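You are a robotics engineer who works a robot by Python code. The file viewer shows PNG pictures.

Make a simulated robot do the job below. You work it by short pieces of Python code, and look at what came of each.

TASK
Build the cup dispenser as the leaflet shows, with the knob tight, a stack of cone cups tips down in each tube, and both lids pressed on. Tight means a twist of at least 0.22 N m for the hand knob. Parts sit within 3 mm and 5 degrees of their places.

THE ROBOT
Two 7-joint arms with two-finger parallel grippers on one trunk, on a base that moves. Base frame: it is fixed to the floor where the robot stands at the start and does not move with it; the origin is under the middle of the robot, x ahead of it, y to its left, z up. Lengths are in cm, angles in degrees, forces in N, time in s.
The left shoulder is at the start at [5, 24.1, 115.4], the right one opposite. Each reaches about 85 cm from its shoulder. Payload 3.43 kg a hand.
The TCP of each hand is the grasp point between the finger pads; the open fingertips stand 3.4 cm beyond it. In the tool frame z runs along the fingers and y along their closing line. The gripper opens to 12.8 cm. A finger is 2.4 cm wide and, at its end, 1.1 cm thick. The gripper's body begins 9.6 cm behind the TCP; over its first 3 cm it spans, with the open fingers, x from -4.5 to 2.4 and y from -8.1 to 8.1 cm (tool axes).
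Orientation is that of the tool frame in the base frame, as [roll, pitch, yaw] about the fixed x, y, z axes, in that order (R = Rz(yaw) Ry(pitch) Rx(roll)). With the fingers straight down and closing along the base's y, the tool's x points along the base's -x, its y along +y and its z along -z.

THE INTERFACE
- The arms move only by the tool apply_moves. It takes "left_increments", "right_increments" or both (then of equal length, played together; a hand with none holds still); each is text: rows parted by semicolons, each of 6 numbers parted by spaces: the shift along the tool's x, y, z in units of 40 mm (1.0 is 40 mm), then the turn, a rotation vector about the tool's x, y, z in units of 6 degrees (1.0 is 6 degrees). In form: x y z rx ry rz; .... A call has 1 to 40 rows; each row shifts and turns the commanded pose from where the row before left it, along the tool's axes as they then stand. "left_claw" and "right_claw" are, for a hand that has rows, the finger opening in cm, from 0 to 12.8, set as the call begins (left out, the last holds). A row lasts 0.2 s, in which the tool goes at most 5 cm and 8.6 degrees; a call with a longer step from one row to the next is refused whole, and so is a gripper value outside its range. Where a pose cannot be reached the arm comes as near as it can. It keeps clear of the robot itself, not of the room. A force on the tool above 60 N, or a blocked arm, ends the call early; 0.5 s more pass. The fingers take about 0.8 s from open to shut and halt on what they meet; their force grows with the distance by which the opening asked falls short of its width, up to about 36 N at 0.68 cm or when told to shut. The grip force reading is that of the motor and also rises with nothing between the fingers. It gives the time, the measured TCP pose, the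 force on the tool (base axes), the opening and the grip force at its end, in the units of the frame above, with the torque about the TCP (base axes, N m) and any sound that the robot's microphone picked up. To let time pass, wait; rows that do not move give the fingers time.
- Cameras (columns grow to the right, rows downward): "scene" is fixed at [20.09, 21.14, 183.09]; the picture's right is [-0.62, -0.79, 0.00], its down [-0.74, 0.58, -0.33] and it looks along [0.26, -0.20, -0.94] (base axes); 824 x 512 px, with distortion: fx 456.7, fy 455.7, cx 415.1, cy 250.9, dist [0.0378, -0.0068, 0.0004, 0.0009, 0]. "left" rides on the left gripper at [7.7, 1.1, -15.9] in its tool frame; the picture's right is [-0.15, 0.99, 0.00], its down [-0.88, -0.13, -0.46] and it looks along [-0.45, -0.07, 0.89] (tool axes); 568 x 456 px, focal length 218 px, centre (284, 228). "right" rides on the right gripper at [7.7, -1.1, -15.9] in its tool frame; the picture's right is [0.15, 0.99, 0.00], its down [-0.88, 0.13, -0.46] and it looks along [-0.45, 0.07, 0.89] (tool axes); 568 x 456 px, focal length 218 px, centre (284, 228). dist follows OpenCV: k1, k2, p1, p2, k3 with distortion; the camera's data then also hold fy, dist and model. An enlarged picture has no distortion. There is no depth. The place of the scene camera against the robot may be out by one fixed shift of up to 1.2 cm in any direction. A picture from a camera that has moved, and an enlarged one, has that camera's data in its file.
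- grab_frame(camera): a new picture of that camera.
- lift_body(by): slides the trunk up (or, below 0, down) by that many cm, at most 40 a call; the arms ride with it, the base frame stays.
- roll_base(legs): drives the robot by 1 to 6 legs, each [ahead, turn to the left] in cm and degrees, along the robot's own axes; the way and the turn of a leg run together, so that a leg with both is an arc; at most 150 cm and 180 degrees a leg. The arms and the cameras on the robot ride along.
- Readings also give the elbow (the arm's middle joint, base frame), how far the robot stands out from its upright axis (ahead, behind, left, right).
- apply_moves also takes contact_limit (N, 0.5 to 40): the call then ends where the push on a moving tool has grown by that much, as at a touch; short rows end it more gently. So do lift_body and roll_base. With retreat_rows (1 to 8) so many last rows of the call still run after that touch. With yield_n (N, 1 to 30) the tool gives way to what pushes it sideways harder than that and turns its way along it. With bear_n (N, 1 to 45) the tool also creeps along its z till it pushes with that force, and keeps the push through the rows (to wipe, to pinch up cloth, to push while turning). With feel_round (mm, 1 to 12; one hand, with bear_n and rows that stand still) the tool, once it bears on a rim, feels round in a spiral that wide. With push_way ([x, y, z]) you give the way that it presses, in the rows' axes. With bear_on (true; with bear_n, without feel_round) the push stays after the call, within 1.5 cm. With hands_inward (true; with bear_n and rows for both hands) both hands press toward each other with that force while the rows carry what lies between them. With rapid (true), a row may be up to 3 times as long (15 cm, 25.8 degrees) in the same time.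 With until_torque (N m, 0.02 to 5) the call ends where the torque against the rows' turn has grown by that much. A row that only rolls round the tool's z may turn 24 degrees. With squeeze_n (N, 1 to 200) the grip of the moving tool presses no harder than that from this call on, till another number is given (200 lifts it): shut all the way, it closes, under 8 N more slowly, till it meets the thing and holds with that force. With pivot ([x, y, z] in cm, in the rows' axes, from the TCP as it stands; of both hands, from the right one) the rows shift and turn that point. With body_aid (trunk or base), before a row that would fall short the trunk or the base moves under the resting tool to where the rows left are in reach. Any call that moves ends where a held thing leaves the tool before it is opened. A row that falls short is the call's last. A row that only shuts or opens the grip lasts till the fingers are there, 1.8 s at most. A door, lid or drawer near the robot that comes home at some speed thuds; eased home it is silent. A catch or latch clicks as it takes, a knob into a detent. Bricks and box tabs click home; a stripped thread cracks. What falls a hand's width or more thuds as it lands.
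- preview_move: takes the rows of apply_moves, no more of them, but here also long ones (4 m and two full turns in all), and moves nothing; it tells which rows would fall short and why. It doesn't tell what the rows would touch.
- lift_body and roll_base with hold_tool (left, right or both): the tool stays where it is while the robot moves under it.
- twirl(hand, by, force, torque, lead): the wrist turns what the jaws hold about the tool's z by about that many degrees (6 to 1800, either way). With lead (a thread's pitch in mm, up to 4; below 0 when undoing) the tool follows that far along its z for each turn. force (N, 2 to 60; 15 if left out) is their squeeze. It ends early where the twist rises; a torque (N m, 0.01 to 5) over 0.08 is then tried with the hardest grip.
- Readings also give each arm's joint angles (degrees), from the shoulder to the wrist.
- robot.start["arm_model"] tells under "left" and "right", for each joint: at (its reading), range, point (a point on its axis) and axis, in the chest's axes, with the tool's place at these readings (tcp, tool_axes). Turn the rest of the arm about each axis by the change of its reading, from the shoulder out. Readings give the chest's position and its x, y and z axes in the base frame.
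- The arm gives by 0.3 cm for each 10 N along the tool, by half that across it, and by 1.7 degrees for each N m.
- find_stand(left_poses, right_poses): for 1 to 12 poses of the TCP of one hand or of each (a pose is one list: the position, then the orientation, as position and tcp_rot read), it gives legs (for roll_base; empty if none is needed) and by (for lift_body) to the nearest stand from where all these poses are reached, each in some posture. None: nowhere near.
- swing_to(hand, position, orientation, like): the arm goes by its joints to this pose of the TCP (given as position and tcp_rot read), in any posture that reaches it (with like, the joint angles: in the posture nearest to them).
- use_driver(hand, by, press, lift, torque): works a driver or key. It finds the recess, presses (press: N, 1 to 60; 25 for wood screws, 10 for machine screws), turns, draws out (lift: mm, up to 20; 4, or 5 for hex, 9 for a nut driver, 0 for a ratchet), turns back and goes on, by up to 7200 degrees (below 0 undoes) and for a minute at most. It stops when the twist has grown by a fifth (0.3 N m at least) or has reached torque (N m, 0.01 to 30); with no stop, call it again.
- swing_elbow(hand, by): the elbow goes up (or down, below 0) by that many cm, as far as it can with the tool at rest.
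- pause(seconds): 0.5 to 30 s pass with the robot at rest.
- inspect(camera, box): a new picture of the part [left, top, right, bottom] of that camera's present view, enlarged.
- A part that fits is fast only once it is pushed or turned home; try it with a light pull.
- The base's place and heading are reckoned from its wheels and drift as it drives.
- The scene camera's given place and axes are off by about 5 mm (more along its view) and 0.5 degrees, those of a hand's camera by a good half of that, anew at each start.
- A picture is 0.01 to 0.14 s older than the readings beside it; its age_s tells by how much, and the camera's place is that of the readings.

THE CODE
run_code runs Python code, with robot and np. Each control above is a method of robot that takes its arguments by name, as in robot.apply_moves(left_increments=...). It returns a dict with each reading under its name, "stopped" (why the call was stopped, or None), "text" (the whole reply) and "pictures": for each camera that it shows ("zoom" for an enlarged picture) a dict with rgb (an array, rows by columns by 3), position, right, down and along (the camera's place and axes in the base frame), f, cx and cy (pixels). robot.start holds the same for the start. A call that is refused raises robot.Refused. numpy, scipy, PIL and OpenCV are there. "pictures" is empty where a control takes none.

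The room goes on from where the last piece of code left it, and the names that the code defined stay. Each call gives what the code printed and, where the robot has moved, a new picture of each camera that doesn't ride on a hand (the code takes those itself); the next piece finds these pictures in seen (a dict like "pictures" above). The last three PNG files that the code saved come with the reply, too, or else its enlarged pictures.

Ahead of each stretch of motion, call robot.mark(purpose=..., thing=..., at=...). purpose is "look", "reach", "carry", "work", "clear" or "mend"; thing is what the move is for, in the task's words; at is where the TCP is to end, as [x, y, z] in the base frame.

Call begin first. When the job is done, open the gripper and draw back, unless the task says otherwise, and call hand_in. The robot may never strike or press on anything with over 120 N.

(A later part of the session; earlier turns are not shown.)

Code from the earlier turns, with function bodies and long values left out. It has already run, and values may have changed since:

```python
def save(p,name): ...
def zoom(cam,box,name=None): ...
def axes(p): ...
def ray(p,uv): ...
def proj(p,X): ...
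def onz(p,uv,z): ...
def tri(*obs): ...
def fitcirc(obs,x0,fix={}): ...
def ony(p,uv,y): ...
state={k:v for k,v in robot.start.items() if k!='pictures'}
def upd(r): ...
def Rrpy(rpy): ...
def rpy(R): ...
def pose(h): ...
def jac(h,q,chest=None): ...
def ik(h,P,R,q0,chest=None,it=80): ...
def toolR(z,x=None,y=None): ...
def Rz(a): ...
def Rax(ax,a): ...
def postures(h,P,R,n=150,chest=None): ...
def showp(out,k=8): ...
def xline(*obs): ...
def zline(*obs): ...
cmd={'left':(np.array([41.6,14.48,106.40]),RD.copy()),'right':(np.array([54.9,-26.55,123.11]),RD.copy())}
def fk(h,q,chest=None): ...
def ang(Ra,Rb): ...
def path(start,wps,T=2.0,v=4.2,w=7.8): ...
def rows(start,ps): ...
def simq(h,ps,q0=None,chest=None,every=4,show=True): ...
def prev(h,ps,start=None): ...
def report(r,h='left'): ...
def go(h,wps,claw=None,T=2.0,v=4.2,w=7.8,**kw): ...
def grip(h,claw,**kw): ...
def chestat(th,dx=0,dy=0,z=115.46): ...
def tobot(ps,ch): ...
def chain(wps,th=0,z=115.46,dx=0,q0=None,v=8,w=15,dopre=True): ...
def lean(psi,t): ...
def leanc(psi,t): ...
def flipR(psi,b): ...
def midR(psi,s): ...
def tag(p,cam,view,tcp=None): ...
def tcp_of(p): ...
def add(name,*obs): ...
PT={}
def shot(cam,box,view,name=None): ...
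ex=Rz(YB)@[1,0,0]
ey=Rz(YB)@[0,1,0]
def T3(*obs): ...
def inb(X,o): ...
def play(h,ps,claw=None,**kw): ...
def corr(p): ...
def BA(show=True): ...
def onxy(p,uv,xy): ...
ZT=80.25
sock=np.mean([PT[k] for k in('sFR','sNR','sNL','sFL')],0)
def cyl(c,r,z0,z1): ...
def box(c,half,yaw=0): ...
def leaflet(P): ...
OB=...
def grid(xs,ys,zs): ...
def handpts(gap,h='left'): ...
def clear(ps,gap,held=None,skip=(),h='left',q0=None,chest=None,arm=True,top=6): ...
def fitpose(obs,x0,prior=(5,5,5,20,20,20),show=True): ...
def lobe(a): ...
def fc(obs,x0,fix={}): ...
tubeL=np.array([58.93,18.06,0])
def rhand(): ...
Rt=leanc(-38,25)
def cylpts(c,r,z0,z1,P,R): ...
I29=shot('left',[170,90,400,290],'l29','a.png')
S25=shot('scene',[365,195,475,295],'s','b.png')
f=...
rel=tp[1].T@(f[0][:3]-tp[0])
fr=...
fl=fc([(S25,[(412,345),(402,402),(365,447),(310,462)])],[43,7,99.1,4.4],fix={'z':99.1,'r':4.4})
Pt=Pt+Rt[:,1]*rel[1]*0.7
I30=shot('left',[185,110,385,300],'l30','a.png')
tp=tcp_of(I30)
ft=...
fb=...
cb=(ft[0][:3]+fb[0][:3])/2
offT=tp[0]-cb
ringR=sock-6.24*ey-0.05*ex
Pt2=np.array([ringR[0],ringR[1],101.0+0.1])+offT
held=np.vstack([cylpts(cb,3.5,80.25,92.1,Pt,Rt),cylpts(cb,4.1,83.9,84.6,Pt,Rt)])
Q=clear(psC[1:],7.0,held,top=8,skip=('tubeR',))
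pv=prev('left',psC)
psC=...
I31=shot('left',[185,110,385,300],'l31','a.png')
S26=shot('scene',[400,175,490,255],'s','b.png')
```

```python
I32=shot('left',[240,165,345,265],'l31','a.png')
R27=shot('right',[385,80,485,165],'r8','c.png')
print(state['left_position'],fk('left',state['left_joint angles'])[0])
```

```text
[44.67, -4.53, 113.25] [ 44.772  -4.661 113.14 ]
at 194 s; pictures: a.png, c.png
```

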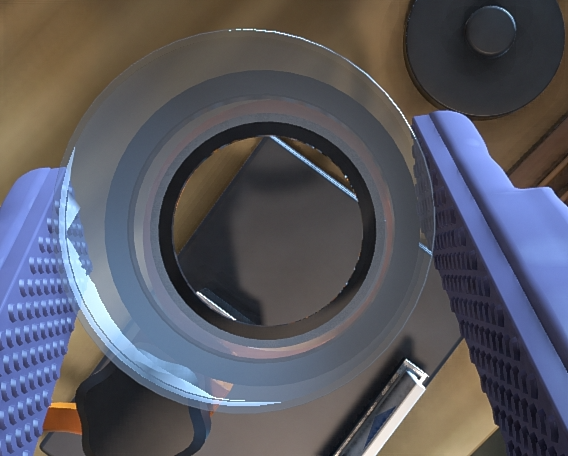

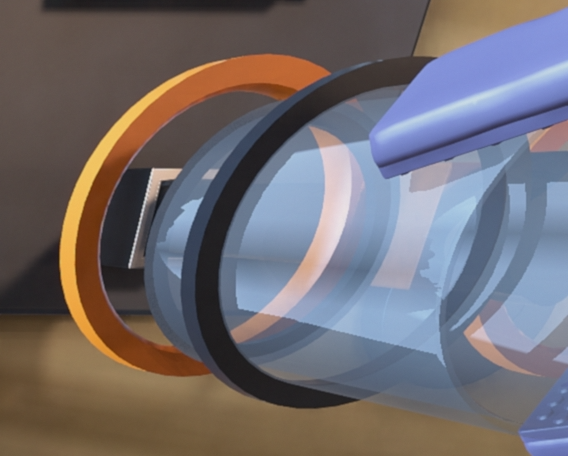

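```python
zb=101.2
print('R ring',inb(fc([(R27,[(76,260),(95,180),(150,103),(215,62),(270,54),(320,68),(85,312),(118,360)])],[45,-5,99.1,4.4],fix={'z':99.15})[0][:3],ringR))
print('R ring free z',fc([(R27,[(76,260),(95,180),(150,103),(215,62),(270,54),(320,68),(85,312),(118,360)])],[45,-5,99.1,4.4],fix={'r':4.4}))
f=fc([(R27,[(145,265),(160,195),(205,135),(250,108),(155,320),(180,352)])],[45,-5,zb,3.5],fix={'z':zb+0.1});print('R bottom',inb(f[0][:3],ringR),f)
f=fc([(R27,[(196,290),(215,200),(280,105),(370,62),(215,355),(260,398),(310,408)])],[45,-5,zb,3.5],fix={'z':zb+4.4});print('R collar',inb(f[0][:3],ringR),f)
f=fc([(I32,[(173,230),(200,162),(268,136),(335,162),(363,230),(335,298),(268,325),(200,298)])],[45,-5,zb,2.9],fix={'z':zb+0.2});print('L ledge',inb(f[0][:3],ringR),f)
f=fc([(I32,[(105,230),(150,118),(262,70),(375,118),(420,230),(375,343),(262,391),(150,343)])],[45,-5,zb,2.9],fix={'z':zb+4.4});print('L collar',inb(f[0][:3],ringR),f)
c=corr(I32)
print('base FR',inb(onz(c,(272,135),81.3),PT['FR']),'lidR',inb(onz(c,(492,30),83.1),PT['lidR']),'tNR',inb(onz(c,(429,378),82.65),PT['tNR']))
c=corr(I31);print('knob',inb(onz(c,(228,352),104.25),sock))
print('S ring',inb(fc([(S26,[(526,310),(512,360),(478,400),(420,424),(380,427),(335,417)])],[45,-5,99.1,4.4],fix={'z':99.1,'r':4.4})[0][:3],ringR))
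```

```text
R ring [-0.054  0.154 99.15 ]
R ring free z (array([44.957, -5.106, 99.226,  4.4  ]), 0.043)
R bottom [  0.157   0.366 101.3  ] (array([ 45.131,  -4.824, 101.3  ,   3.588]), 0.048)
R collar [  0.133   0.062 105.6  ] (array([ 45.151,  -5.128, 105.6  ,   4.104]), 0.065)
L ledge [  0.355   0.089 101.4  ] (array([ 45.366,  -5.07 , 101.4  ,   2.843]), 0.019)
L collar [  0.302   0.159 105.6  ] (array([ 45.304,  -5.008, 105.6  ,   4.075]), 0.024)
base FR [-0.06  -0.019 81.3  ] lidR [ 0.068 -0.107 83.1  ] tNR [-0.077  0.092 82.65 ]
knob [ -0.108  -0.044 104.25 ]
S ring [ 0.059  0.071 99.1  ]
at 194 s; pictures: none, as the robot has not moved
```

```python
p1=Pt2-0.28*ex-0.04*ey;z0=pose('left')[0][2]
robot.mark(purpose='carry',thing='right tube',at=list(map(float,p1-[0,0,5.8])))
r=go('left',[(p1-[0,0,0.6],None,0.45),(p1-[0,0,6.5],None,0.5)],T=1,contact_limit=6)
print('went',z0-pose('left')[0][2])
I33=shot('left',[240,165,345,265],'l33','a.png')
R28=shot('right',[370,75,490,175],'r8','c.png')
```

```text
t 197.3 stopped: stopped in row 15 (left hand): the force on the tool changed by as much as was asked; the commanded pose now lies on the row's line, as far along as the tool got | pos [ 44.09  -4.82 107.61] dev [-0.015 -0.053  0.929] 0.37 deg F [0.4, 0.8, 0.4] T [-0.01, -0.13, -0.03] gap 6.95 grip 14.2
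  q [110.4, 16.8, -86.3, 103.1, -88.2, 78.4, 51.3] elbow [33.14, 31.24, 125.42] chest [0.0, -0.06, 115.13]
   left joints allow a turn about the tool's z of : [220.0, -120.0]
   stopped in row 15 (left hand) : the force on the tool changed by as much as was asked; the commanded pose now lies on the row's line, as far along as the tool got
  cmd now [ 44.105  -4.767 107.687] fit 0.13
went 5.640000000000001
at 197 s; pictures: scene, a.png, c.png
```

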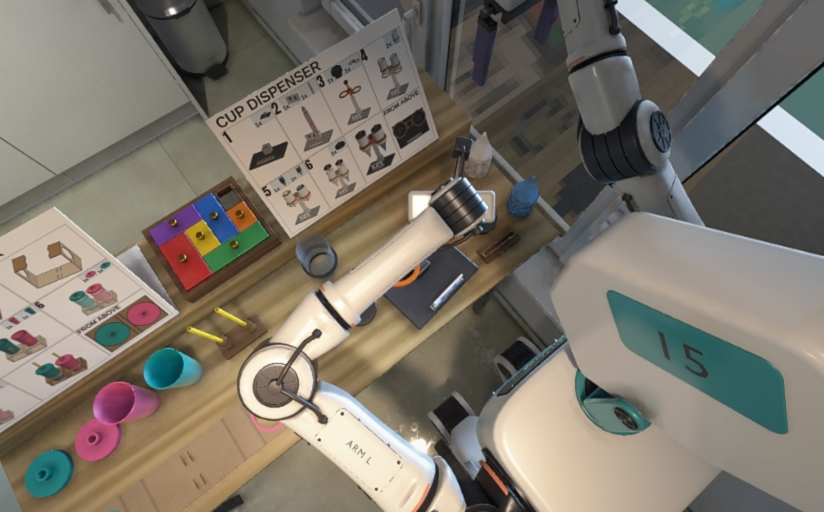

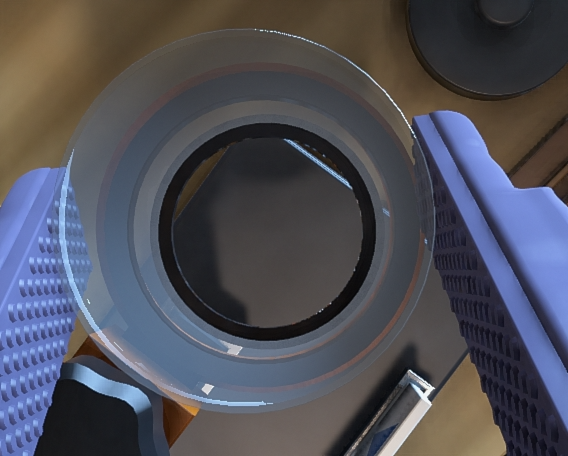

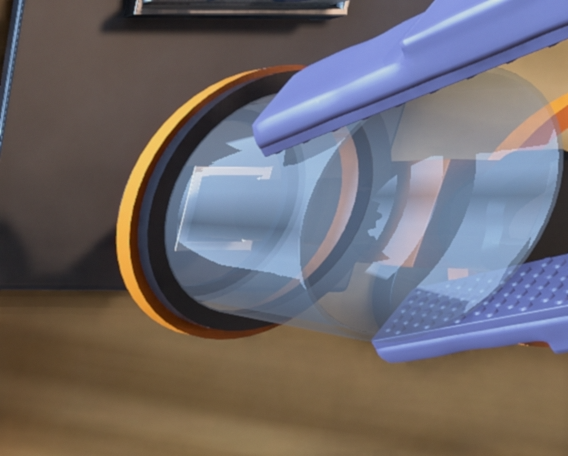

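```python
OB['tubeR']=cyl(ringR,3.5,95.5,107.45)
p0=cmd['left'][0].copy()
PtL=np.array([tubeL[0],tubeL[1],ZT])+offT+[0,0,0.05]
pre=PtL+[-0.8,0.6,4.6]
psA=path(cmd['left'],[(p0+[0,0,5.2],None,2.5),(np.array([53.5,11,111]),Rt),(pre+[-0.5,0,3.0],Rt),(pre,Rt,2.5)],T=1.8)
Q=clear(psA[2:],8.6,top=8);print(np.round(Q[-1]));pv=prev('left',psA);print(pv)
robot.mark(purpose='clear',thing='right tube',at=list(map(float,p0+[0,0,5.2])))
r=grip('left',8.6)
robot.mark(purpose='reach',thing='left tube',at=list(map(float,PtL)))
r=play('left',psA)
I34=shot('left',[170,90,400,290],'l34','a.png')
S27=shot('scene',[365,180,475,295],'s','b.png')
R29=shot('right',[380,60,560,200],'r9','c.png')
print(tcp_of(I34)[0],pre)
```

```text
rows 11 [(('finger', 'tubeR'), (1.0, 2)), (('finger', 'tubeL'), (1.7, 10)), (('finger', 'knob'), (4.0, 3)), (('finger', 'leaflet'), (5.3, 10)), (('finger', 'post'), (5.9, 3)), (('finger', 'ringL'), (5.9, 6)), (('finger', 'shelf'), (5.9, 10)), (('body', 'ringL'), (8.1, 10))]
[ 94.  47. -89.  93. -91.  68.   9.]
every row is in reach
t 198.0 stopped: None | pos [ 44.09  -4.79 107.67] dev [-0.015 -0.023 -0.017] 0.17 deg F [0.6, -0.2, 0.5] T [-0.01, -0.01, 0.0] gap 8.63 grip 0.0
  q [110.5, 16.7, -86.3, 103.0, -87.9, 78.6, 51.2] elbow [33.07, 30.73, 126.08] chest [0.01, -0.07, 115.13]
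   left_mean force : [0.37, 0.13, 0.55]
   right_mean force : [-0.21, 0.42, 0.19]
   left joints allow a turn about the tool's z of : [220.0, -120.0]
t 201.0 stopped: None | pos [57.48 19.1  96.56] dev [ 0.001 -0.082 -0.421] 0.22 deg F [0.5, 0.1, -0.5] T [-0.03, -0.04, -0.02] gap 8.63 grip 0.2
  q [91.6, 47.0, -87.2, 93.2, -92.4, 69.3, 9.0] elbow [27.83, 45.34, 115.68] chest [0.01, -0.06, 115.13]
   left joints allow a turn about the tool's z of : [180.0, -160.0]
[57.432 19.174 96.678] [57.479 19.182 96.981]
at 201 s; pictures: scene, a.png, b.png, c.png
```

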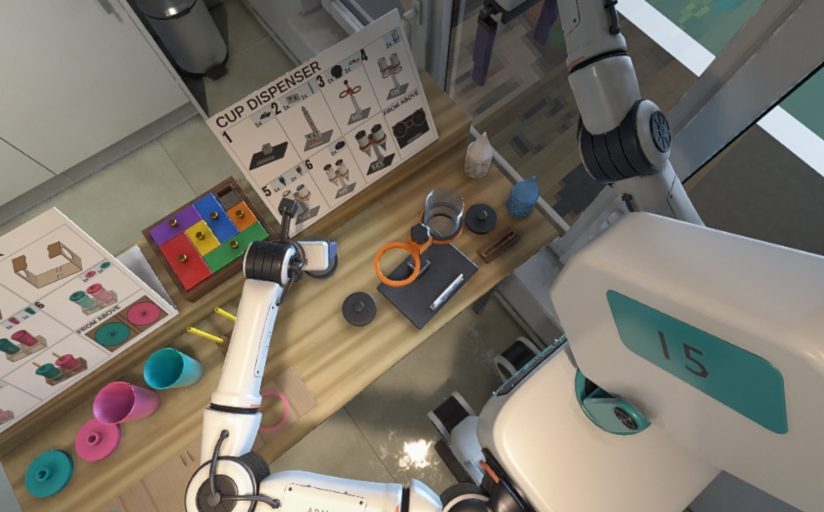

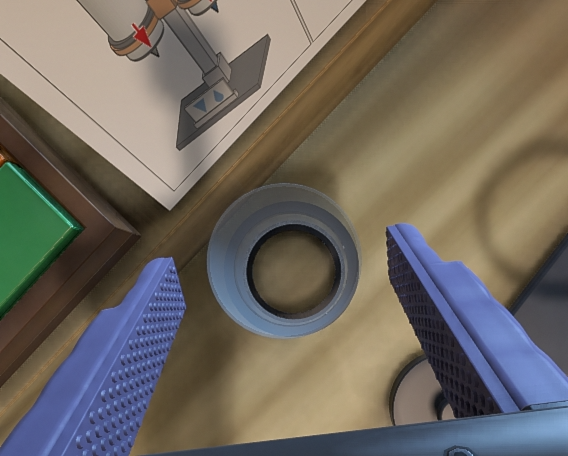

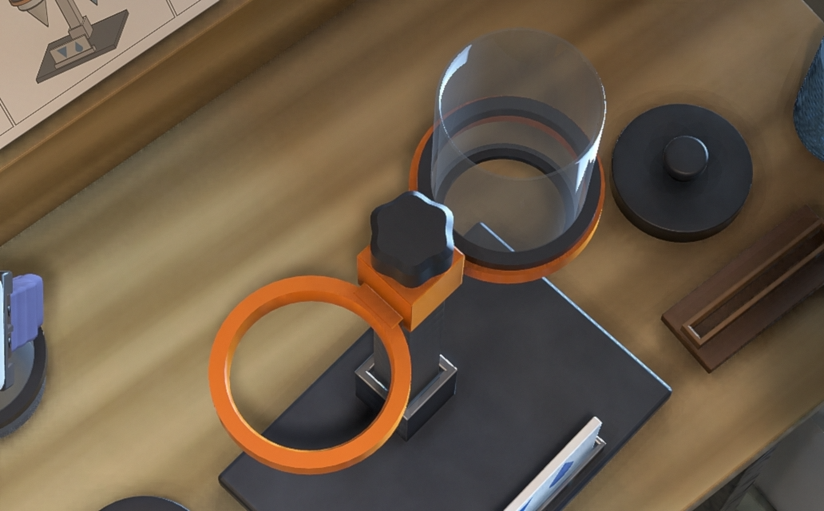

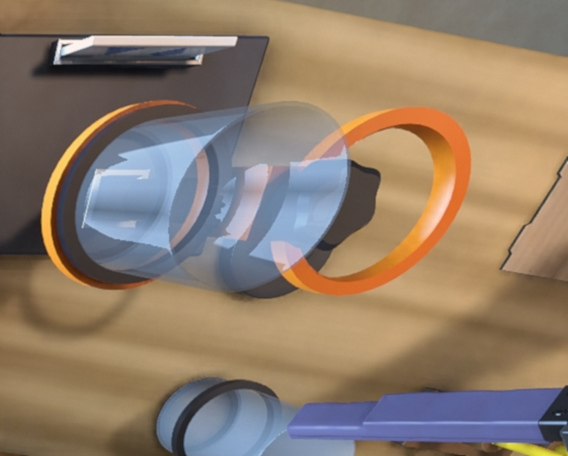

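```python
f=fc([(I34,[(206,261),(228,206),(282,183),(337,205),(360,261),(339,315),(285,338),(229,316)])],[58,17,92.1,3.4],fix={'z':92.1});print('tube top',f)
fb=fc([(I34,[(251,271),(263,241),(294,229),(324,241),(336,271),(324,301),(294,313),(263,301)])],[58,17,80.5,2.7],fix={'z':80.5});print(fb)
fl=fc([(S27,[(209,370),(236,303),(310,276),(411,375),(385,438),(310,466),(237,440)])],[43,7,99.1,4.4],fix={'z':99.1});print('ringL',inb(fl[0][:3],sock),fl)
ftR=fc([(S27,[(434,105),(458,52),(520,29),(582,52),(606,105),(582,158),(525,180),(460,160)]),(R29,[(170,240),(190,170),(240,120),(290,101),(335,120),(350,165),(325,235),(270,282),(220,293),(182,275)])],[45,-5,107.4,3.5]);print('tubeR top',inb(ftR[0][:3],sock),ftR)
cL=(f[0][:3]+fb[0][:3]+np.array([tubeL[0],tubeL[1],0]))/3;cL[2]=ZT
PtL=cL+offT+[0,0,0.25]
robot.mark(purpose='reach',thing='left tube',at=list(map(float,PtL)))
r=go('left',[(PtL,Rt)],v=2.2,T=1.5)
r=grip('left',0.0)
I35=shot('left',[185,110,385,300],'l35','a.png')
tp=tcp_of(I35);print(tp[0],pose('left')[0],PtL)
```

```text
tube top (array([58.945, 18.064, 92.1  ,  3.472]), 0.014)
(array([58.97 , 18.018, 80.5  ,  2.896]), 0.024)
ringL [ 0.148  6.17  99.1  ] (array([43.442,  7.1  , 99.1  ,  4.407]), 0.062)
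tubeR top [ -0.228  -6.135 107.685] (array([ 44.837,  -5.13 , 107.685,   3.447]), 0.059)
t 202.2 stopped: None | pos [58.33 18.55 92.39] dev [ 0.032 -0.019 -0.191] 0.22 deg F [0.4, -1.7, -0.3] T [-0.03, 0.0, 0.03] gap 8.63 grip 0.1
  q [88.4, 45.4, -90.2, 91.3, -95.0, 64.1, 9.0] elbow [28.12, 44.87, 114.45] chest [0.01, -0.06, 115.11]
   left joints allow a turn about the tool's z of : [180.0, -160.0]
t 203.6 stopped: None | pos [58.29 18.5  92.38] dev [-0.008 -0.069 -0.201] 0.28 deg F [-0.6, -0.1, -0.8] T [0.01, 0.02, 0.01] gap 6.89 grip 14.2
  q [88.4, 45.4, -90.2, 91.4, -95.1, 64.0, 9.2] elbow [28.12, 44.87, 114.45] chest [0.01, -0.06, 115.11]
   left_mean force : [-0.07, -0.21, -0.03]
   right_mean force : [-0.05, -0.07, -0.13]
   left joints allow a turn about the tool's z of : [180.0, -160.0]
[58.288 18.452 92.438] [58.29 18.5  92.38] [58.298 18.569 92.581]
at 204 s; pictures: scene, a.png
```

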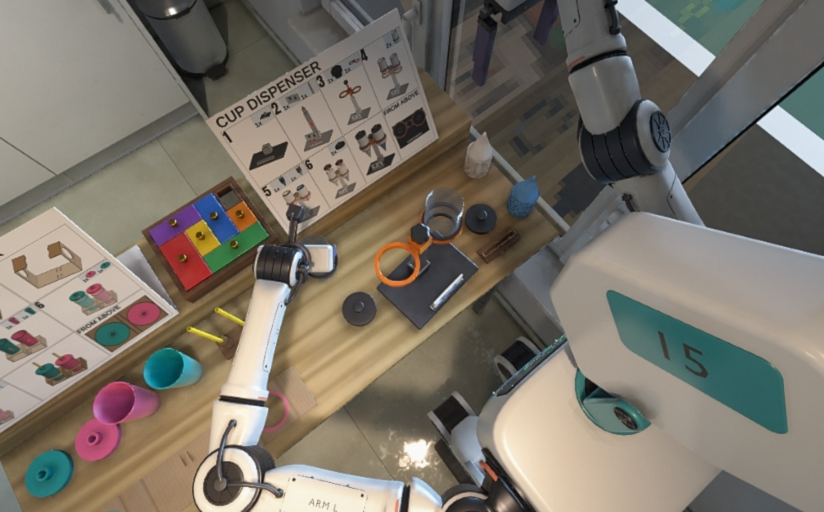

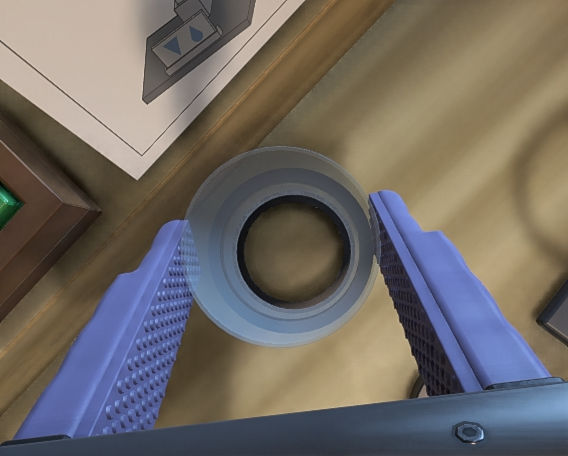

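```python
ft=fc([(I35,[(185,238),(212,174),(280,146),(347,174),(377,247),(349,318),(280,347),(212,318)])],[58,17,92.1,3.5],fix={'z':92.1});fb=fc([(I35,[(243,252),(258,215),(293,201),(329,216),(344,252),(329,288),(293,302),(258,288)])],[58,17,80.5,2.7],fix={'z':80.5})
cb=(ft[0][:3]+fb[0][:3])/2;cb[2]=ZT;offT2=tp[0]-cb;print(offT2,offT)
ringL=np.array([43.40,7.11,0])
Pt3=np.array([ringL[0],ringL[1],101.1])+offT2
held=np.vstack([cylpts(cb,3.5,80.25,92.1,PtL,Rt),cylpts(cb,4.1,83.9,84.6,PtL,Rt)])
psC=path(cmd['left'],[(PtL+[-0.3,0,2.0],Rt,2.4),(np.array([52.5,15.5,Pt3[2]+0.8]),Rt),(Pt3+[0,0.3,1.2],Rt,3.4),(Pt3,Rt,0.9)],T=1.8)
Q=clear(psC[1:],7.0,held,top=8,skip=('tubeL',));print(np.round(Q[-1]));pv=prev('left',psC);print(pv)
robot.mark(purpose='carry',thing='left tube',at=list(map(float,Pt3-[0,0,5.6])))
r=play('left',psC)
I36=shot('left',[185,110,385,300],'l36','a.png')
S28=shot('scene',[365,215,455,295],'s','b.png')
R30=shot('right',[450,85,568,180],'r10','c.png')
I37=shot('left',[240,165,345,265],'l36')
print(tcp_of(I36)[0],Pt3)
```

```text
[-0.736  0.533 12.188] [-0.651  0.522 12.081]
rows 12 [(('held', 'knob'), (0.3, 11)), (('held', 'leaflet'), (1.4, 0)), (('held', 'post'), (1.4, 11)), (('held', 'shelf'), (1.5, 0)), (('held', 'ringL'), (1.9, 11)), (('held', 'table'), (3.0, 0)), (('finger', 'leaflet'), (4.7, 0)), (('finger', 'shelf'), (4.8, 0))]
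[114.  38. -79. 113. -78.  87.  40.]
every row is in reach
t 206.6 stopped: None | pos [ 42.79   7.55 113.18] dev [ 0.126 -0.093 -0.108] 0.28 deg F [-0.1, 0.1, -1.0] T [-0.03, -0.02, 0.01] gap 6.89 grip 13.8
  q [113.2, 38.0, -78.8, 112.7, -79.0, 86.6, 40.8] elbow [28.29, 41.69, 125.94] chest [0.02, -0.06, 115.15]
   left joints allow a turn about the tool's z of : [210.0, -130.0]
[ 42.816   7.564 113.108] [ 42.664   7.643 113.288]
at 207 s; pictures: scene, a.png, b.png, c.png
```

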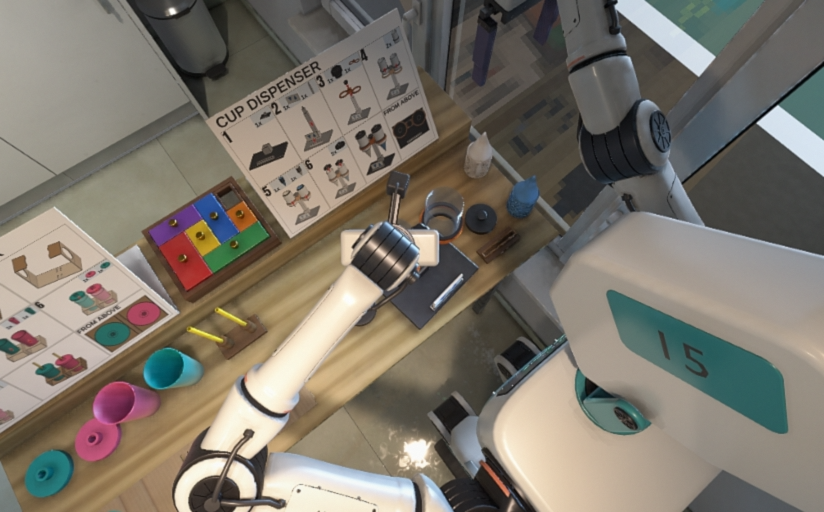

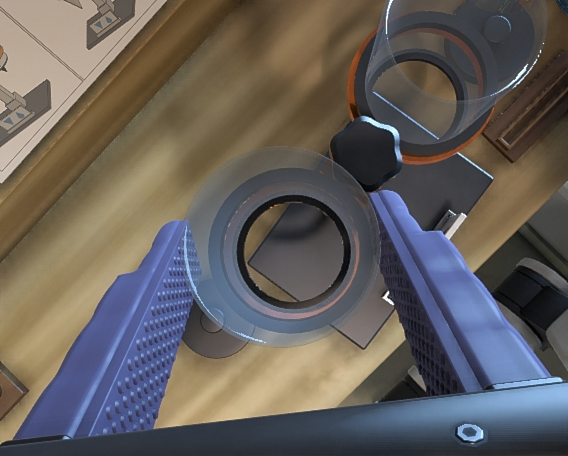

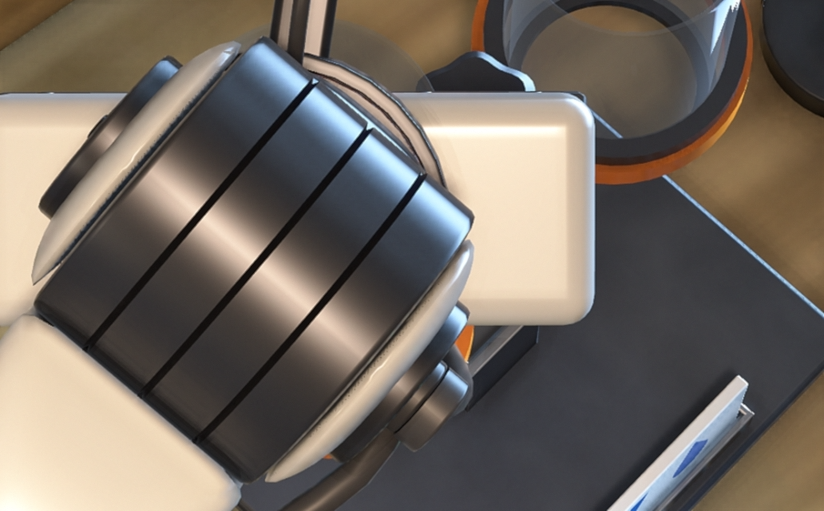

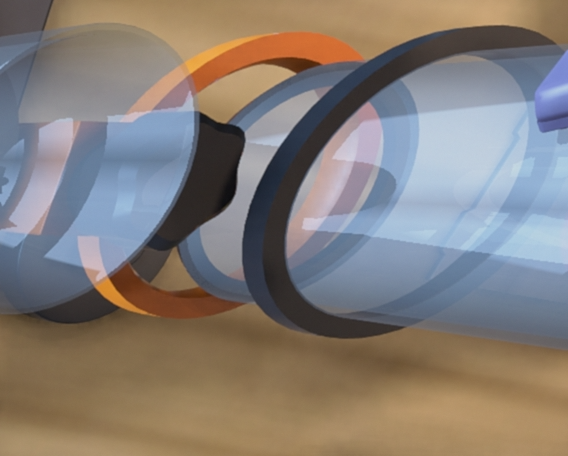

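```python
zb=100.95
f=fc([(I36,[(243,252),(258,215),(293,201),(329,216),(344,252),(329,288),(293,302),(258,288)])],[43,7,zb,2.9],fix={'z':zb+0.25});print('L ledge',inb(f[0][:3],ringL))
c=corr(I36)
print('knob',inb(onz(c,(368,150),104.25),sock),'base NL',inb(onz(c,(364,348),81.3),PT['NL']),'NR',inb(onz(c,(493,179),81.3),PT['NR']),'FL',inb(onz(c,(249,262),81.3),PT['FL']))
f=fc([(R30,[(103,270),(125,303),(180,318),(230,305),(195,75),(240,43),(290,32),(335,39),(365,58)])],[43,7,99.1,4.4],fix={'r':4.4});print('R ring',inb(f[0][:3],ringL),f)
f=fc([(R30,[(103,270),(125,303),(180,318),(230,305),(195,75),(240,43),(290,32),(335,39),(365,58)])],[43,7,99.1,4.4],fix={'z':99.2});print('R ring',inb(f[0][:3],ringL),f)
f=fc([(R30,[(263,250),(280,180),(340,103),(420,45),(500,25),(550,45),(280,305),(350,338),(400,328)])],[43,7,zb,4.1],fix={'z':zb+4.45});print('R collar',inb(f[0][:3],ringL),f)
f=fc([(R30,[(180,248),(200,285),(240,301),(228,120),(280,77),(340,61),(405,90),(417,140)])],[43,7,zb,3.5],fix={'z':zb+0.3});print('R bottom',inb(f[0][:3],ringL),f)
save(I37,'a.png')
```

```text
L ledge [  0.167  -0.109 101.2  ]
knob [  0.126  -0.268 104.25 ] base NL [ 0.229 -0.195 81.3  ] NR [ 0.146 -0.119 81.3  ] FL [ 0.126 -0.273 81.3  ]
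R ring [-0.097  0.324 98.758] (array([43.257,  7.417, 98.758,  4.4  ]), 0.082)
R ring [-0.107 -0.068 99.2  ] (array([43.304,  7.027, 99.2  ,  4.35 ]), 0.081)
R collar [ -0.046  -0.283 105.4  ] (array([ 43.395,   6.823, 105.4  ,   4.009]), 0.037)
R bottom [ -0.089   0.018 101.25 ] (array([ 43.31 ,   7.115, 101.25 ,   3.479]), 0.042)
at 207 s; pictures: a.png
```

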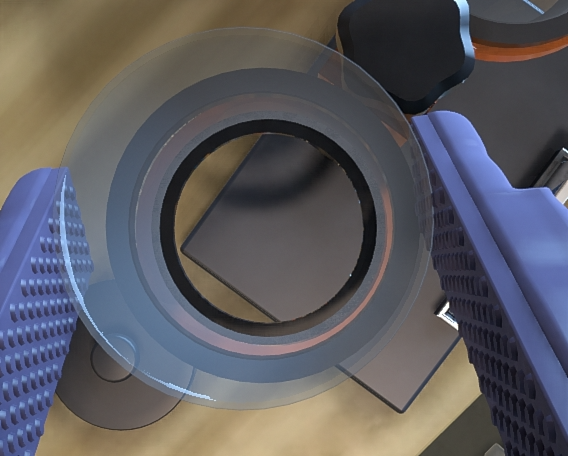

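```python
p1=Pt3-0.02*ex-0.03*ey;z0=pose('left')[0][2]
robot.mark(purpose='carry',thing='left tube',at=list(map(float,p1-[0,0,5.5])))
r=go('left',[(p1-[0,0,0.6],None,0.45),(p1-[0,0,6.3],None,0.5)],T=1,contact_limit=6)
print('went',z0-pose('left')[0][2])
I38=shot('left',[240,165,345,265],'l38','a.png')
R31=shot('right',[440,80,568,183],'r10','c.png')
```

```text
t 209.9 stopped: stopped in row 14 (left hand): the force on the tool changed by as much as was asked; the commanded pose now lies on the row's line, as far along as the tool got | pos [ 42.84   7.62 107.79] dev [0.191 0.009 0.802] 0.26 deg F [0.5, 0.0, 1.1] T [-0.02, 0.0, 0.01] gap 6.89 grip 14.0
  q [108.3, 40.0, -82.6, 118.6, -85.3, 81.4, 43.3] elbow [28.81, 42.68, 123.16] chest [-0.01, 0.01, 115.26]
   left joints allow a turn about the tool's z of : [210.0, -130.0]
   stopped in row 14 (left hand) : the force on the tool changed by as much as was asked; the commanded pose now lies on the row's line, as far along as the tool got
  cmd now [ 42.649   7.611 107.864] fit 0.24
went 5.390000000000001
at 210 s; pictures: scene, a.png, c.png
```

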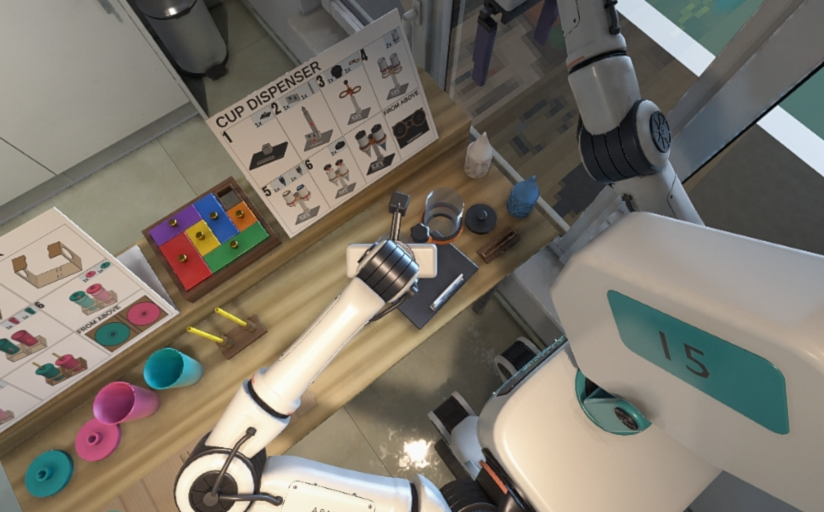

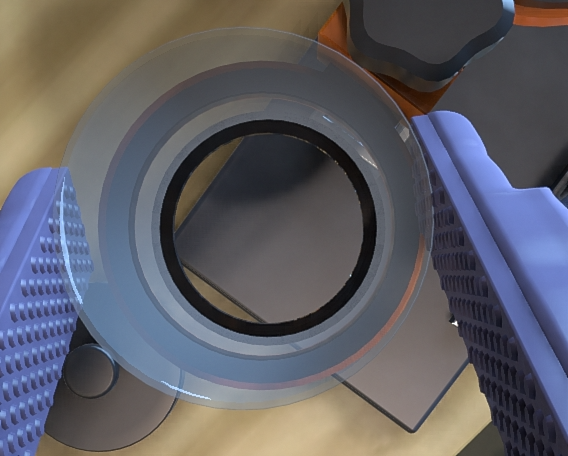

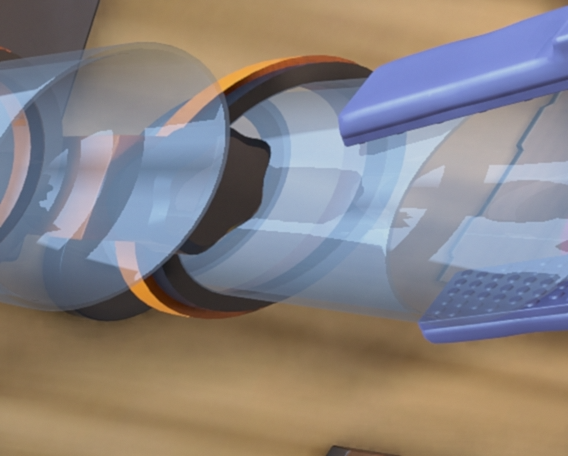

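```python
tR=np.array([44.87,-5.17,0]);tL=np.array([43.4,7.11,0])
OB['tubeR']=cyl(tR,3.5,95.5,107.45);OB['tubeL']=cyl(tL,3.5,95.5,107.45)
OB['ringR']=cyl(tR,4.4,98,99.8);OB['ringL']=cyl(tL,4.4,98,99.8)
OB['blue']=cyl([42.04,-28.73],3.1,80,87.6);OB['white']=cyl([56.9,-27.58],3.1,80,87.6)
lidR=np.array([45.06,-18.9,0]);lidL=np.array([45.1,17.23,0])
def chainclear(h,wps,z=115.3,gap=4,skip=(),q0=None,st=None,pre=True,top=3):
    ch=chestat(0,0,0,z);dz=np.array([0,0,z-state['chest position'][2]])
    st=(cmd[h][0]+dz,cmd[h][1]) if st is None else st
    ps=path(st,wps,T=0.2,v=6,w=12)
    Q=clear(ps[len(ps)//3:],gap,None,skip,h,simq(h,ps[:len(ps)//3],q0,ch,show=False)[-1],ch,top=top)
    p,R,pts,_=fk(h,Q[-1],ch)
    txt=robot.preview_move(**{h+'_increments':rows(cmd[h],[(np.array(w[0])-dz,w[1]) for w in wps])})['text'] if pre else ''
    print('   q',np.round(Q[-1]),'elb',np.round(pts[3]),'wr',np.round(pts[5]),'err %.1f'%np.linalg.norm(p-wps[-1][0]),txt[:150]);return Q
for z in(115.3,122.8):
  for psi,t in((-20,25),(-35,30),(-45,40),(-30,40)):
    R_=leanc(psi,t);P_=np.array([lidR[0],lidR[1],82.4])-R_[:,2]*2.7
    print(z,psi,t)
    chainclear('left',[(np.array([42,0,120]),Rt),(P_+[-1,-1,27],R_),(P_,R_)],z=z,skip=('rhand','lidR','lidRk','blue','bluec','white','whitec','holder','table'))
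```

```text
115.3 -20 25
rows 8 [(('body', 'ringR'), (0.4, 7)), (('body', 'tubeR'), (1.3, 7)), (('forearm', 'tubeR'), (3.0, 7))]
   q [  96.  -18. -113.   78. -105.   62.   84.] elb [ 34.  13. 118.] wr [ 35. -15. 106.] err 0.0 left hand would fall short: row 2, 3 (row 2: the arm would meet the other arm; short by 6.1 cm and 6.0 degrees; another posture of the arm reaches the
115.3 -35 30
rows 8 [(('body', 'ringR'), (-0.4, 7)), (('body', 'tubeR'), (-0.3, 7)), (('wrist', 'ringR'), (1.9, 7))]
   q [  94.  -11. -112.   87. -116.   56.   76.] elb [ 35.  17. 116.] wr [ 34. -11. 105.] err 0.0 left hand would fall short: row 2, 3 (row 2: the arm would meet the other arm; short by 3.5 cm and 1.0 degrees; another posture of the arm reaches the
115.3 -45 40
rows 8 [(('body', 'tubeR'), (-2.0, 7)), (('body', 'ringR'), (-0.8, 6)), (('wrist', 'ringR'), (0.6, 7))]
   q [  88.   -2. -111.   96. -137.   52.   77.] elb [ 36.  21. 113.] wr [ 33.  -7. 103.] err 0.0 every row is in reach
115.3 -30 40
rows 8 [(('body', 'ringR'), (-0.3, 6)), (('body', 'tubeR'), (0.3, 7)), (('forearm', 'tubeL'), (3.4, 7))]
   q [  94.  -12. -117.   93. -133.   59.   98.] elb [ 35.  16. 117.] wr [ 30. -10. 103.] err 0.0 left hand would fall short: row 2 (row 2: the arm would meet the other arm; short by 3.2 cm and 3.0 degrees; another posture of the arm reaches the la
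122.8 -20 25
rows 7 [(('body', 'ringR'), (0.4, 6)), (('body', 'tubeR'), (1.3, 6)), (('forearm', 'tubeR'), (3.4, 6))]
   q [  85.  -20. -118.   71. -114.   59.   85.] elb [ 33.  12. 119.] wr [ 35. -15. 106.] err 0.0 every row is in reach
122.8 -35 30
rows 7 [(('body', 'ringR'), (-0.4, 6)), (('body', 'tubeR'), (-0.3, 6)), (('wrist', 'ringR'), (1.9, 6))]
   q [  83.  -12. -116.   80. -126.   53.   77.] elb [ 35.  16. 118.] wr [ 34. -11. 105.] err 0.0 every row is in reach
122.8 -45 40
rows 7 [(('body', 'tubeR'), (-2.0, 6)), (('body', 'ringR'), (-0.9, 5)), (('wrist', 'ringR'), (0.6, 6))]
   q [  77.   -4. -115.   88. -147.   48.   78.] elb [ 35.  20. 115.] wr [ 33.  -7. 103.] err 0.0 every row is in reach
122.8 -30 40
rows 7 [(('body', 'ringR'), (-0.3, 5)), (('body', 'tubeR'), (0.3, 6)), (('body', 'sign'), (3.5, 6))]
   q [  82.  -14. -122.   86. -143.   57.   99.] elb [ 34.  15. 118.] wr [ 30. -10. 103.] err 0.0 every row is in reach
at 210 s; pictures: scene
```

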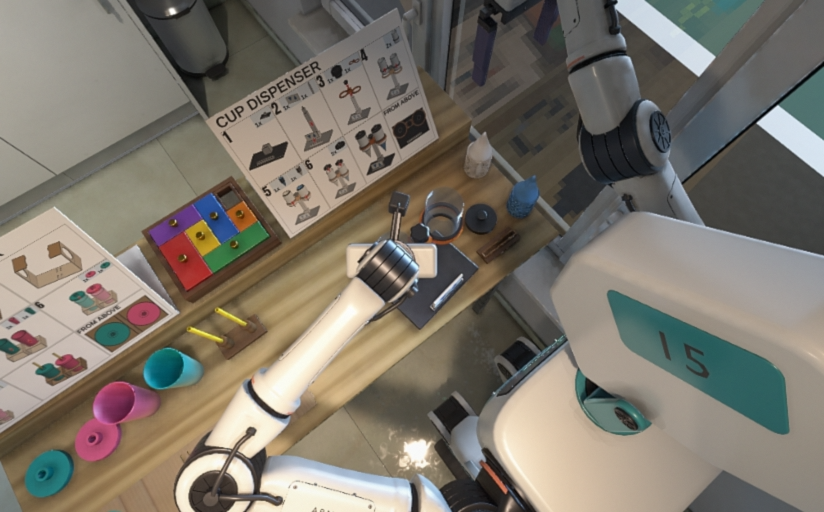

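```python
def family(h,P,R,z=122.8,n=60,ymin=-31,k=4):
    ch=chestat(0,0,0,z);out=[o for o in postures(h,P,R,n,ch) if o[1][1]>ymin and o[0][1]>-12 and abs(o[0][2])<125 and o[0][1]<90]
    showp(out,k)
gB=np.array([42.04,-28.73,85.5]);gW=np.array([56.9,-27.58,85.5])
for nm,g in(('blue',gB),('white',gW)):
    for f_ in(lean,leanc):
        R_=f_(-10,45);print(nm,f_.__name__);family('right',g-R_[:,2]*1.9,R_)
for psi,t in((0,45),(0,60),(20,60),(45,60),(20,70)):
    R_=leanc(psi,t);print('lid place',psi,t);family('right',np.array([tR[0],tR[1],110.5])-R_[:,2]*2.7,R_,k=3)
```

```text
blue lean
[-20.   9.  -1. 134.  -4. -70.  17.] elbow [ -4. -29.  93.] wrist [ 24. -26. 104.] margin 10
blue leanc
[ -20.    1.    3.  134.   -4.  -70. -172.] elbow [ -4. -25.  93.] wrist [ 24. -26. 104.] margin 0
white lean
[  9.  11.  -8. 108.  -3. -72.  21.] elbow [ 12. -30.  93.] wrist [ 39. -24. 104.] margin 34
white leanc
[   8.   -1.    1.  108.   -7.  -71. -172.] elbow [ 11. -24.  92.] wrist [ 39. -24. 104.] margin 0
lid place 0 45
lid place 0 60
[ 118.   15. -108.  138. -130.   97.  126.] elbow [ 32. -30. 137.] wrist [ 22.  -5. 124.] margin 6
[ 125.   13. -112.  138.   53.  -91.  -50.] elbow [ 31. -29. 140.] wrist [ 22.  -5. 124.] margin 6
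[ 25. -11. -48. 138. 145. 115.  22.] elbow [ 19. -17.  96.] wrist [ 22.  -5. 124.] margin 0
lid place 20 60
lid place 45 60
[  24.   -1.   -7.  141. -145.  107.   -9.] elbow [ 19. -23.  95.] wrist [ 29. -21. 124.] margin 3
[  23.   -8.   -4.  141.   31. -111.  165.] elbow [ 19. -19.  95.] wrist [ 29. -21. 124.] margin 3
lid place 20 70
at 210 s; pictures: none, as the robot has not moved
```

```python
dzT=np.array([0,0,7.5])
RgB=lean(-8,45);PgB=gB-RgB[:,2]*1.9
preB=PgB-RgB[:,2]*7
def wristpose(w,R): return (np.array(w,float)+R[:,2]*23.6,R)
st=(cmd['right'][0]+dzT,cmd['right'][1])
for nm,wps in {'direct':[(preB+[0,0,8],RgB),(preB,RgB)],
 'pitch first':[wristpose([54.9,-26.5,152],lean(0,60)),(preB+[0,0,8],RgB),(preB,RgB)],
 'pitch+lower':[wristpose([58,-26.5,143],lean(0,70)),wristpose([45,-27,122],lean(0,60)),(preB,RgB)]}.items():
    ps=path(st,wps)
    print(nm,len(ps));Q=simq('right',ps,None,chestat(0,0,0,122.8),every=4)
    print(prev('right',[(p-dzT,R) for p,R in ps])[:400])
```

```text
direct 13
0 [ 54.3 -26.6 129.7] [ 131.  -19.  114.   47. -124. -109.  -25.] elb [ 28. -16. 142.] wr [ 54. -27. 153.] 
4 [ 46.3 -27.1 116.8] [ 163.  -23.  147.  114. -130.  -51.  -41.] elb [ 15. -13. 150.] wr [ 37. -31. 140.] ERR 5.1
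8 [ 37.8 -27.7 103.1] [ 153.  -23.  147.  144.  -38.  -46. -129.] elb [ 19. -13. 148.] wr [ 26. -32. 125.] ERR 14.9
12 [ 35.8 -27.9  91.8] [ 110.  -23.  147.  144.   -1.  -79. -139.] elb [ 33. -13. 131.] wr [ 22. -32. 110.] ERR 13.9
right hand would fall short: row 3, 4, 5, 6, 7, 8, 9, 10, 11, 12, 13 (row 3: the arm would meet the robot's body; short by 2.8 cm and 3.0 degrees; the last pose is in reach with the trunk moved by 5.0 cm; with body_aid the robot looks for a place from which the rows are in reach)
pitch first 26
0 [ 55.6 -26.5 130.9] [ 130.  -14.  115.   37. -123. -111.  -21.] elb [ 29. -18. 142.] wr [ 55. -27. 155.] 
4 [ 65.2 -26.5 135.4] [ 133.  -16.  115.   41. -114.  -86.  -21.] elb [ 28. -17. 143.] wr [ 53. -27. 156.] 
8 [ 73.9 -26.5 139.1] [ 132.  -20.  119.   51. -101.  -54.  -31.] elb [ 28. -15. 142.] wr [ 54. -26. 152.] 
12 [ 63.9 -26.9 128.5] [155. -23. 147.  96. -97. -33. -60.] elb [ 19. -13. 148.] wr [ 44. -29. 142.] ERR 3.2
16 [ 52.6 -27.3 117. ] [161. -23. 147. 130. -62. -33. -99.] elb [ 16. -13. 150.] wr [ 32. -32. 133.] ERR 10.1
20 [ 41.3 -27.7 105.4] [ 153.  -23.  147.  144.  -31.  -49. -131.] elb [ 20. -13. 148.] wr [ 26. -32. 125.] ERR 13.6
24 [ 35.8 -27.9  92.8] [ 113.  -23.  147.  144.   -3.  -78. -139.] elb [ 32. -13. 132.] wr [ 23. -32. 111.] ERR 14.1
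25 [ 35.8 -27.9  91.8] [ 110.  -23.  147.  144.   -1.  -79. -139.] elb [ 33. -13. 131.] wr [ 22. -32. 110.] ERR 13.9
right hand would fall short: row 11, 12, 13, 14, 15, 16, 17, 18, 19, 20, 21, 22, 23, 24, 25, 26 (row 11: the arm would meet the robot's body; short by 1.9 cm and 1.0 degrees; the last pose is in reach with the trunk moved by 5.0 cm; with body_aid the robot looks for a place from which the rows are in reach)
pitch+lower 27
0 [ 55.6 -26.5 130.7] [ 130.  -15.  115.   38. -123. -111.  -21.] elb [ 29. -18. 142.] wr [ 55. -27. 154.] 
4 [ 65.9 -26.5 132.5] [ 131.  -19.  116.   47. -113.  -81.  -24.] elb [ 28. -16. 142.] wr [ 54. -27. 153.] 
8 [ 76.8 -26.5 134.3] [128. -20. 121.  54. -95. -46. -37.] elb [ 29. -15. 140.] wr [ 56. -27. 146.] 
12 [ 74.5 -26.7 125.4] [134. -23. 142.  79. -67. -29. -80.] elb [ 27. -13. 142.] wr [ 53. -27. 135.] 
16 [ 66.  -27.  111.6] [ 133.  -23.  147.  105.  -37.  -37. -115.] elb [ 27. -13. 141.] wr [ 45. -30. 124.] ERR 5.0
20 [ 53.  -27.4 102.5] [ 133.  -23.  147.  132.  -20.  -51. -131.] elb [ 27. -13. 141.] wr [ 32. -32. 118.] ERR 11.6
24 [ 39.3 -27.8  94. ] [ 117.  -23.  147.  144.   -5.  -72. -139.] elb [ 32. -13. 134.] wr [ 24. -32. 112.] ERR 13.5
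26 [ 35.8 -27.9  91.8] [ 110.  -23.  147.  144.   -1.  -79. -139.] elb [ 33. -13. 131.] wr [ 22. -32. 110.] ERR 13.9
right hand would fall short: row 12, 13, 14, 15, 16, 17, 18, 19, 20, 21, 22, 23, 24, 25, 26, 27 (row 12: the arm would meet the robot's body; short by 2.8 cm and 1.0 degrees; the last pose is in reach with the trunk moved by 5.0 cm; with body_aid the robot looks for a place from which the rows are in reach)
at 210 s; pictures: scene
```

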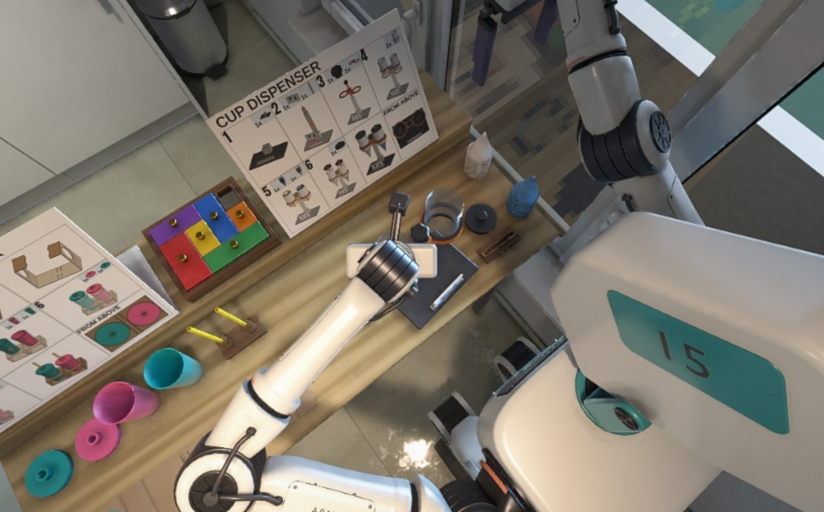

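```python
p0=cmd['left'][0].copy()
robot.mark(purpose='clear',thing='left tube',at=list(map(float,p0+[0,0,7.3])))
r=grip('left',8.4)
zc=state['chest position'][2];zl=pose('left')[0][2];zr=pose('right')[0][2]
r=upd(robot.lift_body(by=7.3));print(r['stopped'],r['chest position'],r['trunk travel left (down, up)'],r['left_position'],r['right_position'],r['left_tcp_rot'],r['right_tcp_rot'],r['chest axes'],r['robot x, y, heading'])
dl=state['chest position'][2]-zc;print(dl,pose('left')[0][2]-zl,pose('right')[0][2]-zr)
for h in cmd:cmd[h]=(cmd[h][0]+[0,0,dl],cmd[h][1])
S29=shot('scene',[365,180,475,295],'s','b.png')
w1=wristpose([56.5,-26.3,149.5],lean(-3,47))
ps=path(cmd['right'],[w1]);simq('right',ps,every=3);print(prev('right',ps))
```

```text
t 210.7 stopped: None | pos [ 42.82   7.56 107.7 ] dev [ 0.171 -0.051 -0.164] 0.26 deg F [-0.3, 0.1, -1.0] T [0.0, 0.0, -0.01] gap 8.39 grip 0.0
  q [108.3, 39.9, -82.7, 118.4, -85.4, 81.4, 43.3] elbow [28.81, 42.68, 123.16] chest [-0.0, 0.01, 115.27]
   left_mean force : [0.3, 0.38, 0.09]
   right_mean force : [-0.23, -0.04, 0.43]
   left joints allow a turn about the tool's z of : [210.0, -130.0]
None [-0.03, 0.01, 122.48] [-39.6, 0.5] [42.87, 7.54, 114.93] [54.86, -26.55, 130.24] [-180.0, -24.9, -37.8] [179.9, -0.1, 180.0] [[1.0, 0.0, -0.0003], [0.0, 1.0, 0.0], [0.0003, 0.0, 1.0]] [-0.08, 0.22, -0.0]
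7.210000000000008 7.230000000000004 7.240000000000009
0 [ 55.7 -26.6 130.5] [ 130.  -14.  115.   37. -123. -111.  -21.] elb [ 29. -18. 141.] wr [ 55. -27. 154.] 
3 [ 64.3 -26.9 131.9] [ 130.  -15.  115.   39. -116.  -90.  -19.] elb [ 29. -18. 141.] wr [ 55. -27. 154.] 
6 [ 72.9 -27.2 133.3] [ 127.  -17.  116.   43. -108.  -65.  -21.] elb [ 30. -17. 140.] wr [ 56. -26. 150.] 
7 [ 73.7 -27.2 133.4] [ 127.  -17.  116.   43. -107.  -62.  -22.] elb [ 30. -17. 140.] wr [ 56. -26. 150.] 
every row is in reach
at 212 s; pictures: scene, b.png
```

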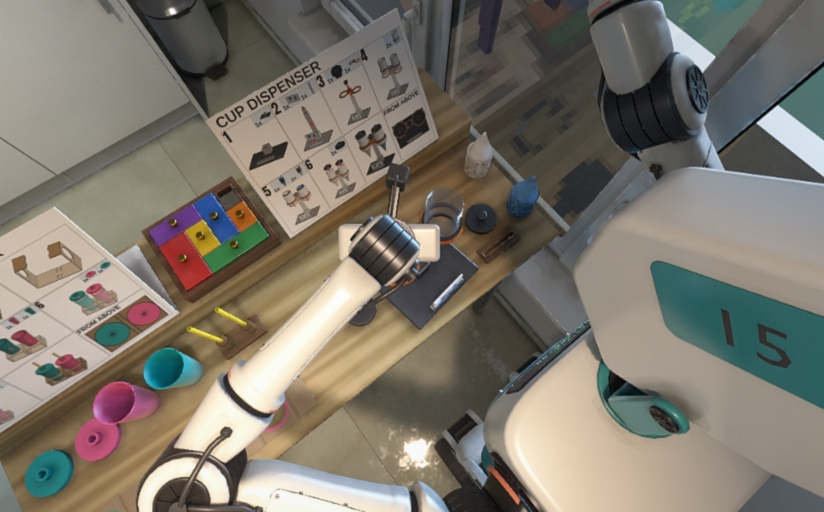

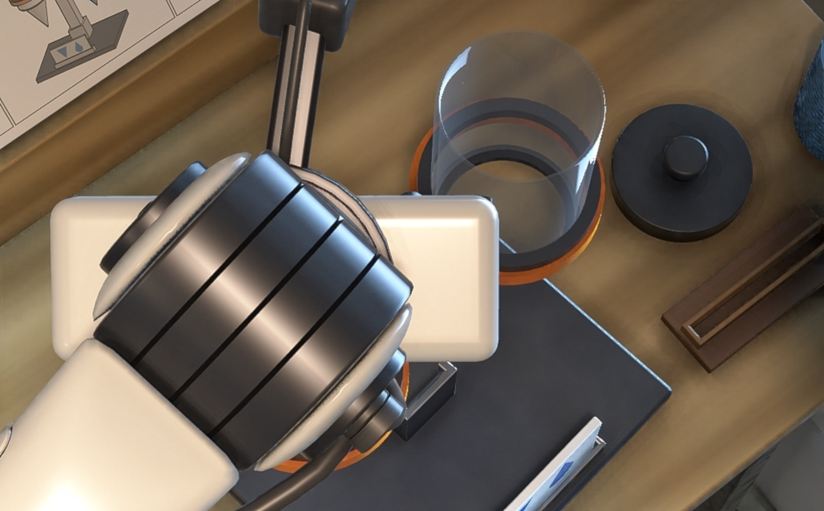

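```python
robot.mark(purpose='reach',thing='blue stack of cone cups',at=list(map(float,PgB)))
w1=wristpose([56.8,-26.4,149.8],lean(-3,47))
r=go('right',[w1],claw=8.6)
r=upd(robot.swing_elbow(hand='right',by=-14));report(r,'right');print(r['stands out'])
```

```text
t 214.1 stopped: None | pos [ 73.98 -27.25 133.77] dev [-0.056  0.053  0.065] 0.43 deg F [1.0, -1.1, 0.1] T [0.03, 0.01, 0.0] gap 8.57 grip 0.0
  q [125.8, -15.4, 114.3, 39.0, -107.4, -64.1, -19.3] elbow [30.13, -17.44, 139.68] chest [-0.07, 0.02, 122.47]
   right joints allow a turn about the tool's z of : [190.0, -150.0]
t 216.7 stopped: None | pos [ 74.04 -27.41 133.75] dev [ 0.004 -0.107  0.045] 0.45 deg F [0.1, 0.4, -0.1] T [0.0, 0.01, 0.04] gap 8.57 grip 0.0
  q [98.9, -3.9, 17.6, 40.2, -18.6, -90.4, -6.0] elbow [35.09, -22.7, 129.35] chest [0.13, 0.05, 122.68]
   right hand out of reach, approached as far as the arm can : row 1
[77.6, 28.0, 48.6, 33.6]
at 217 s; pictures: scene
```

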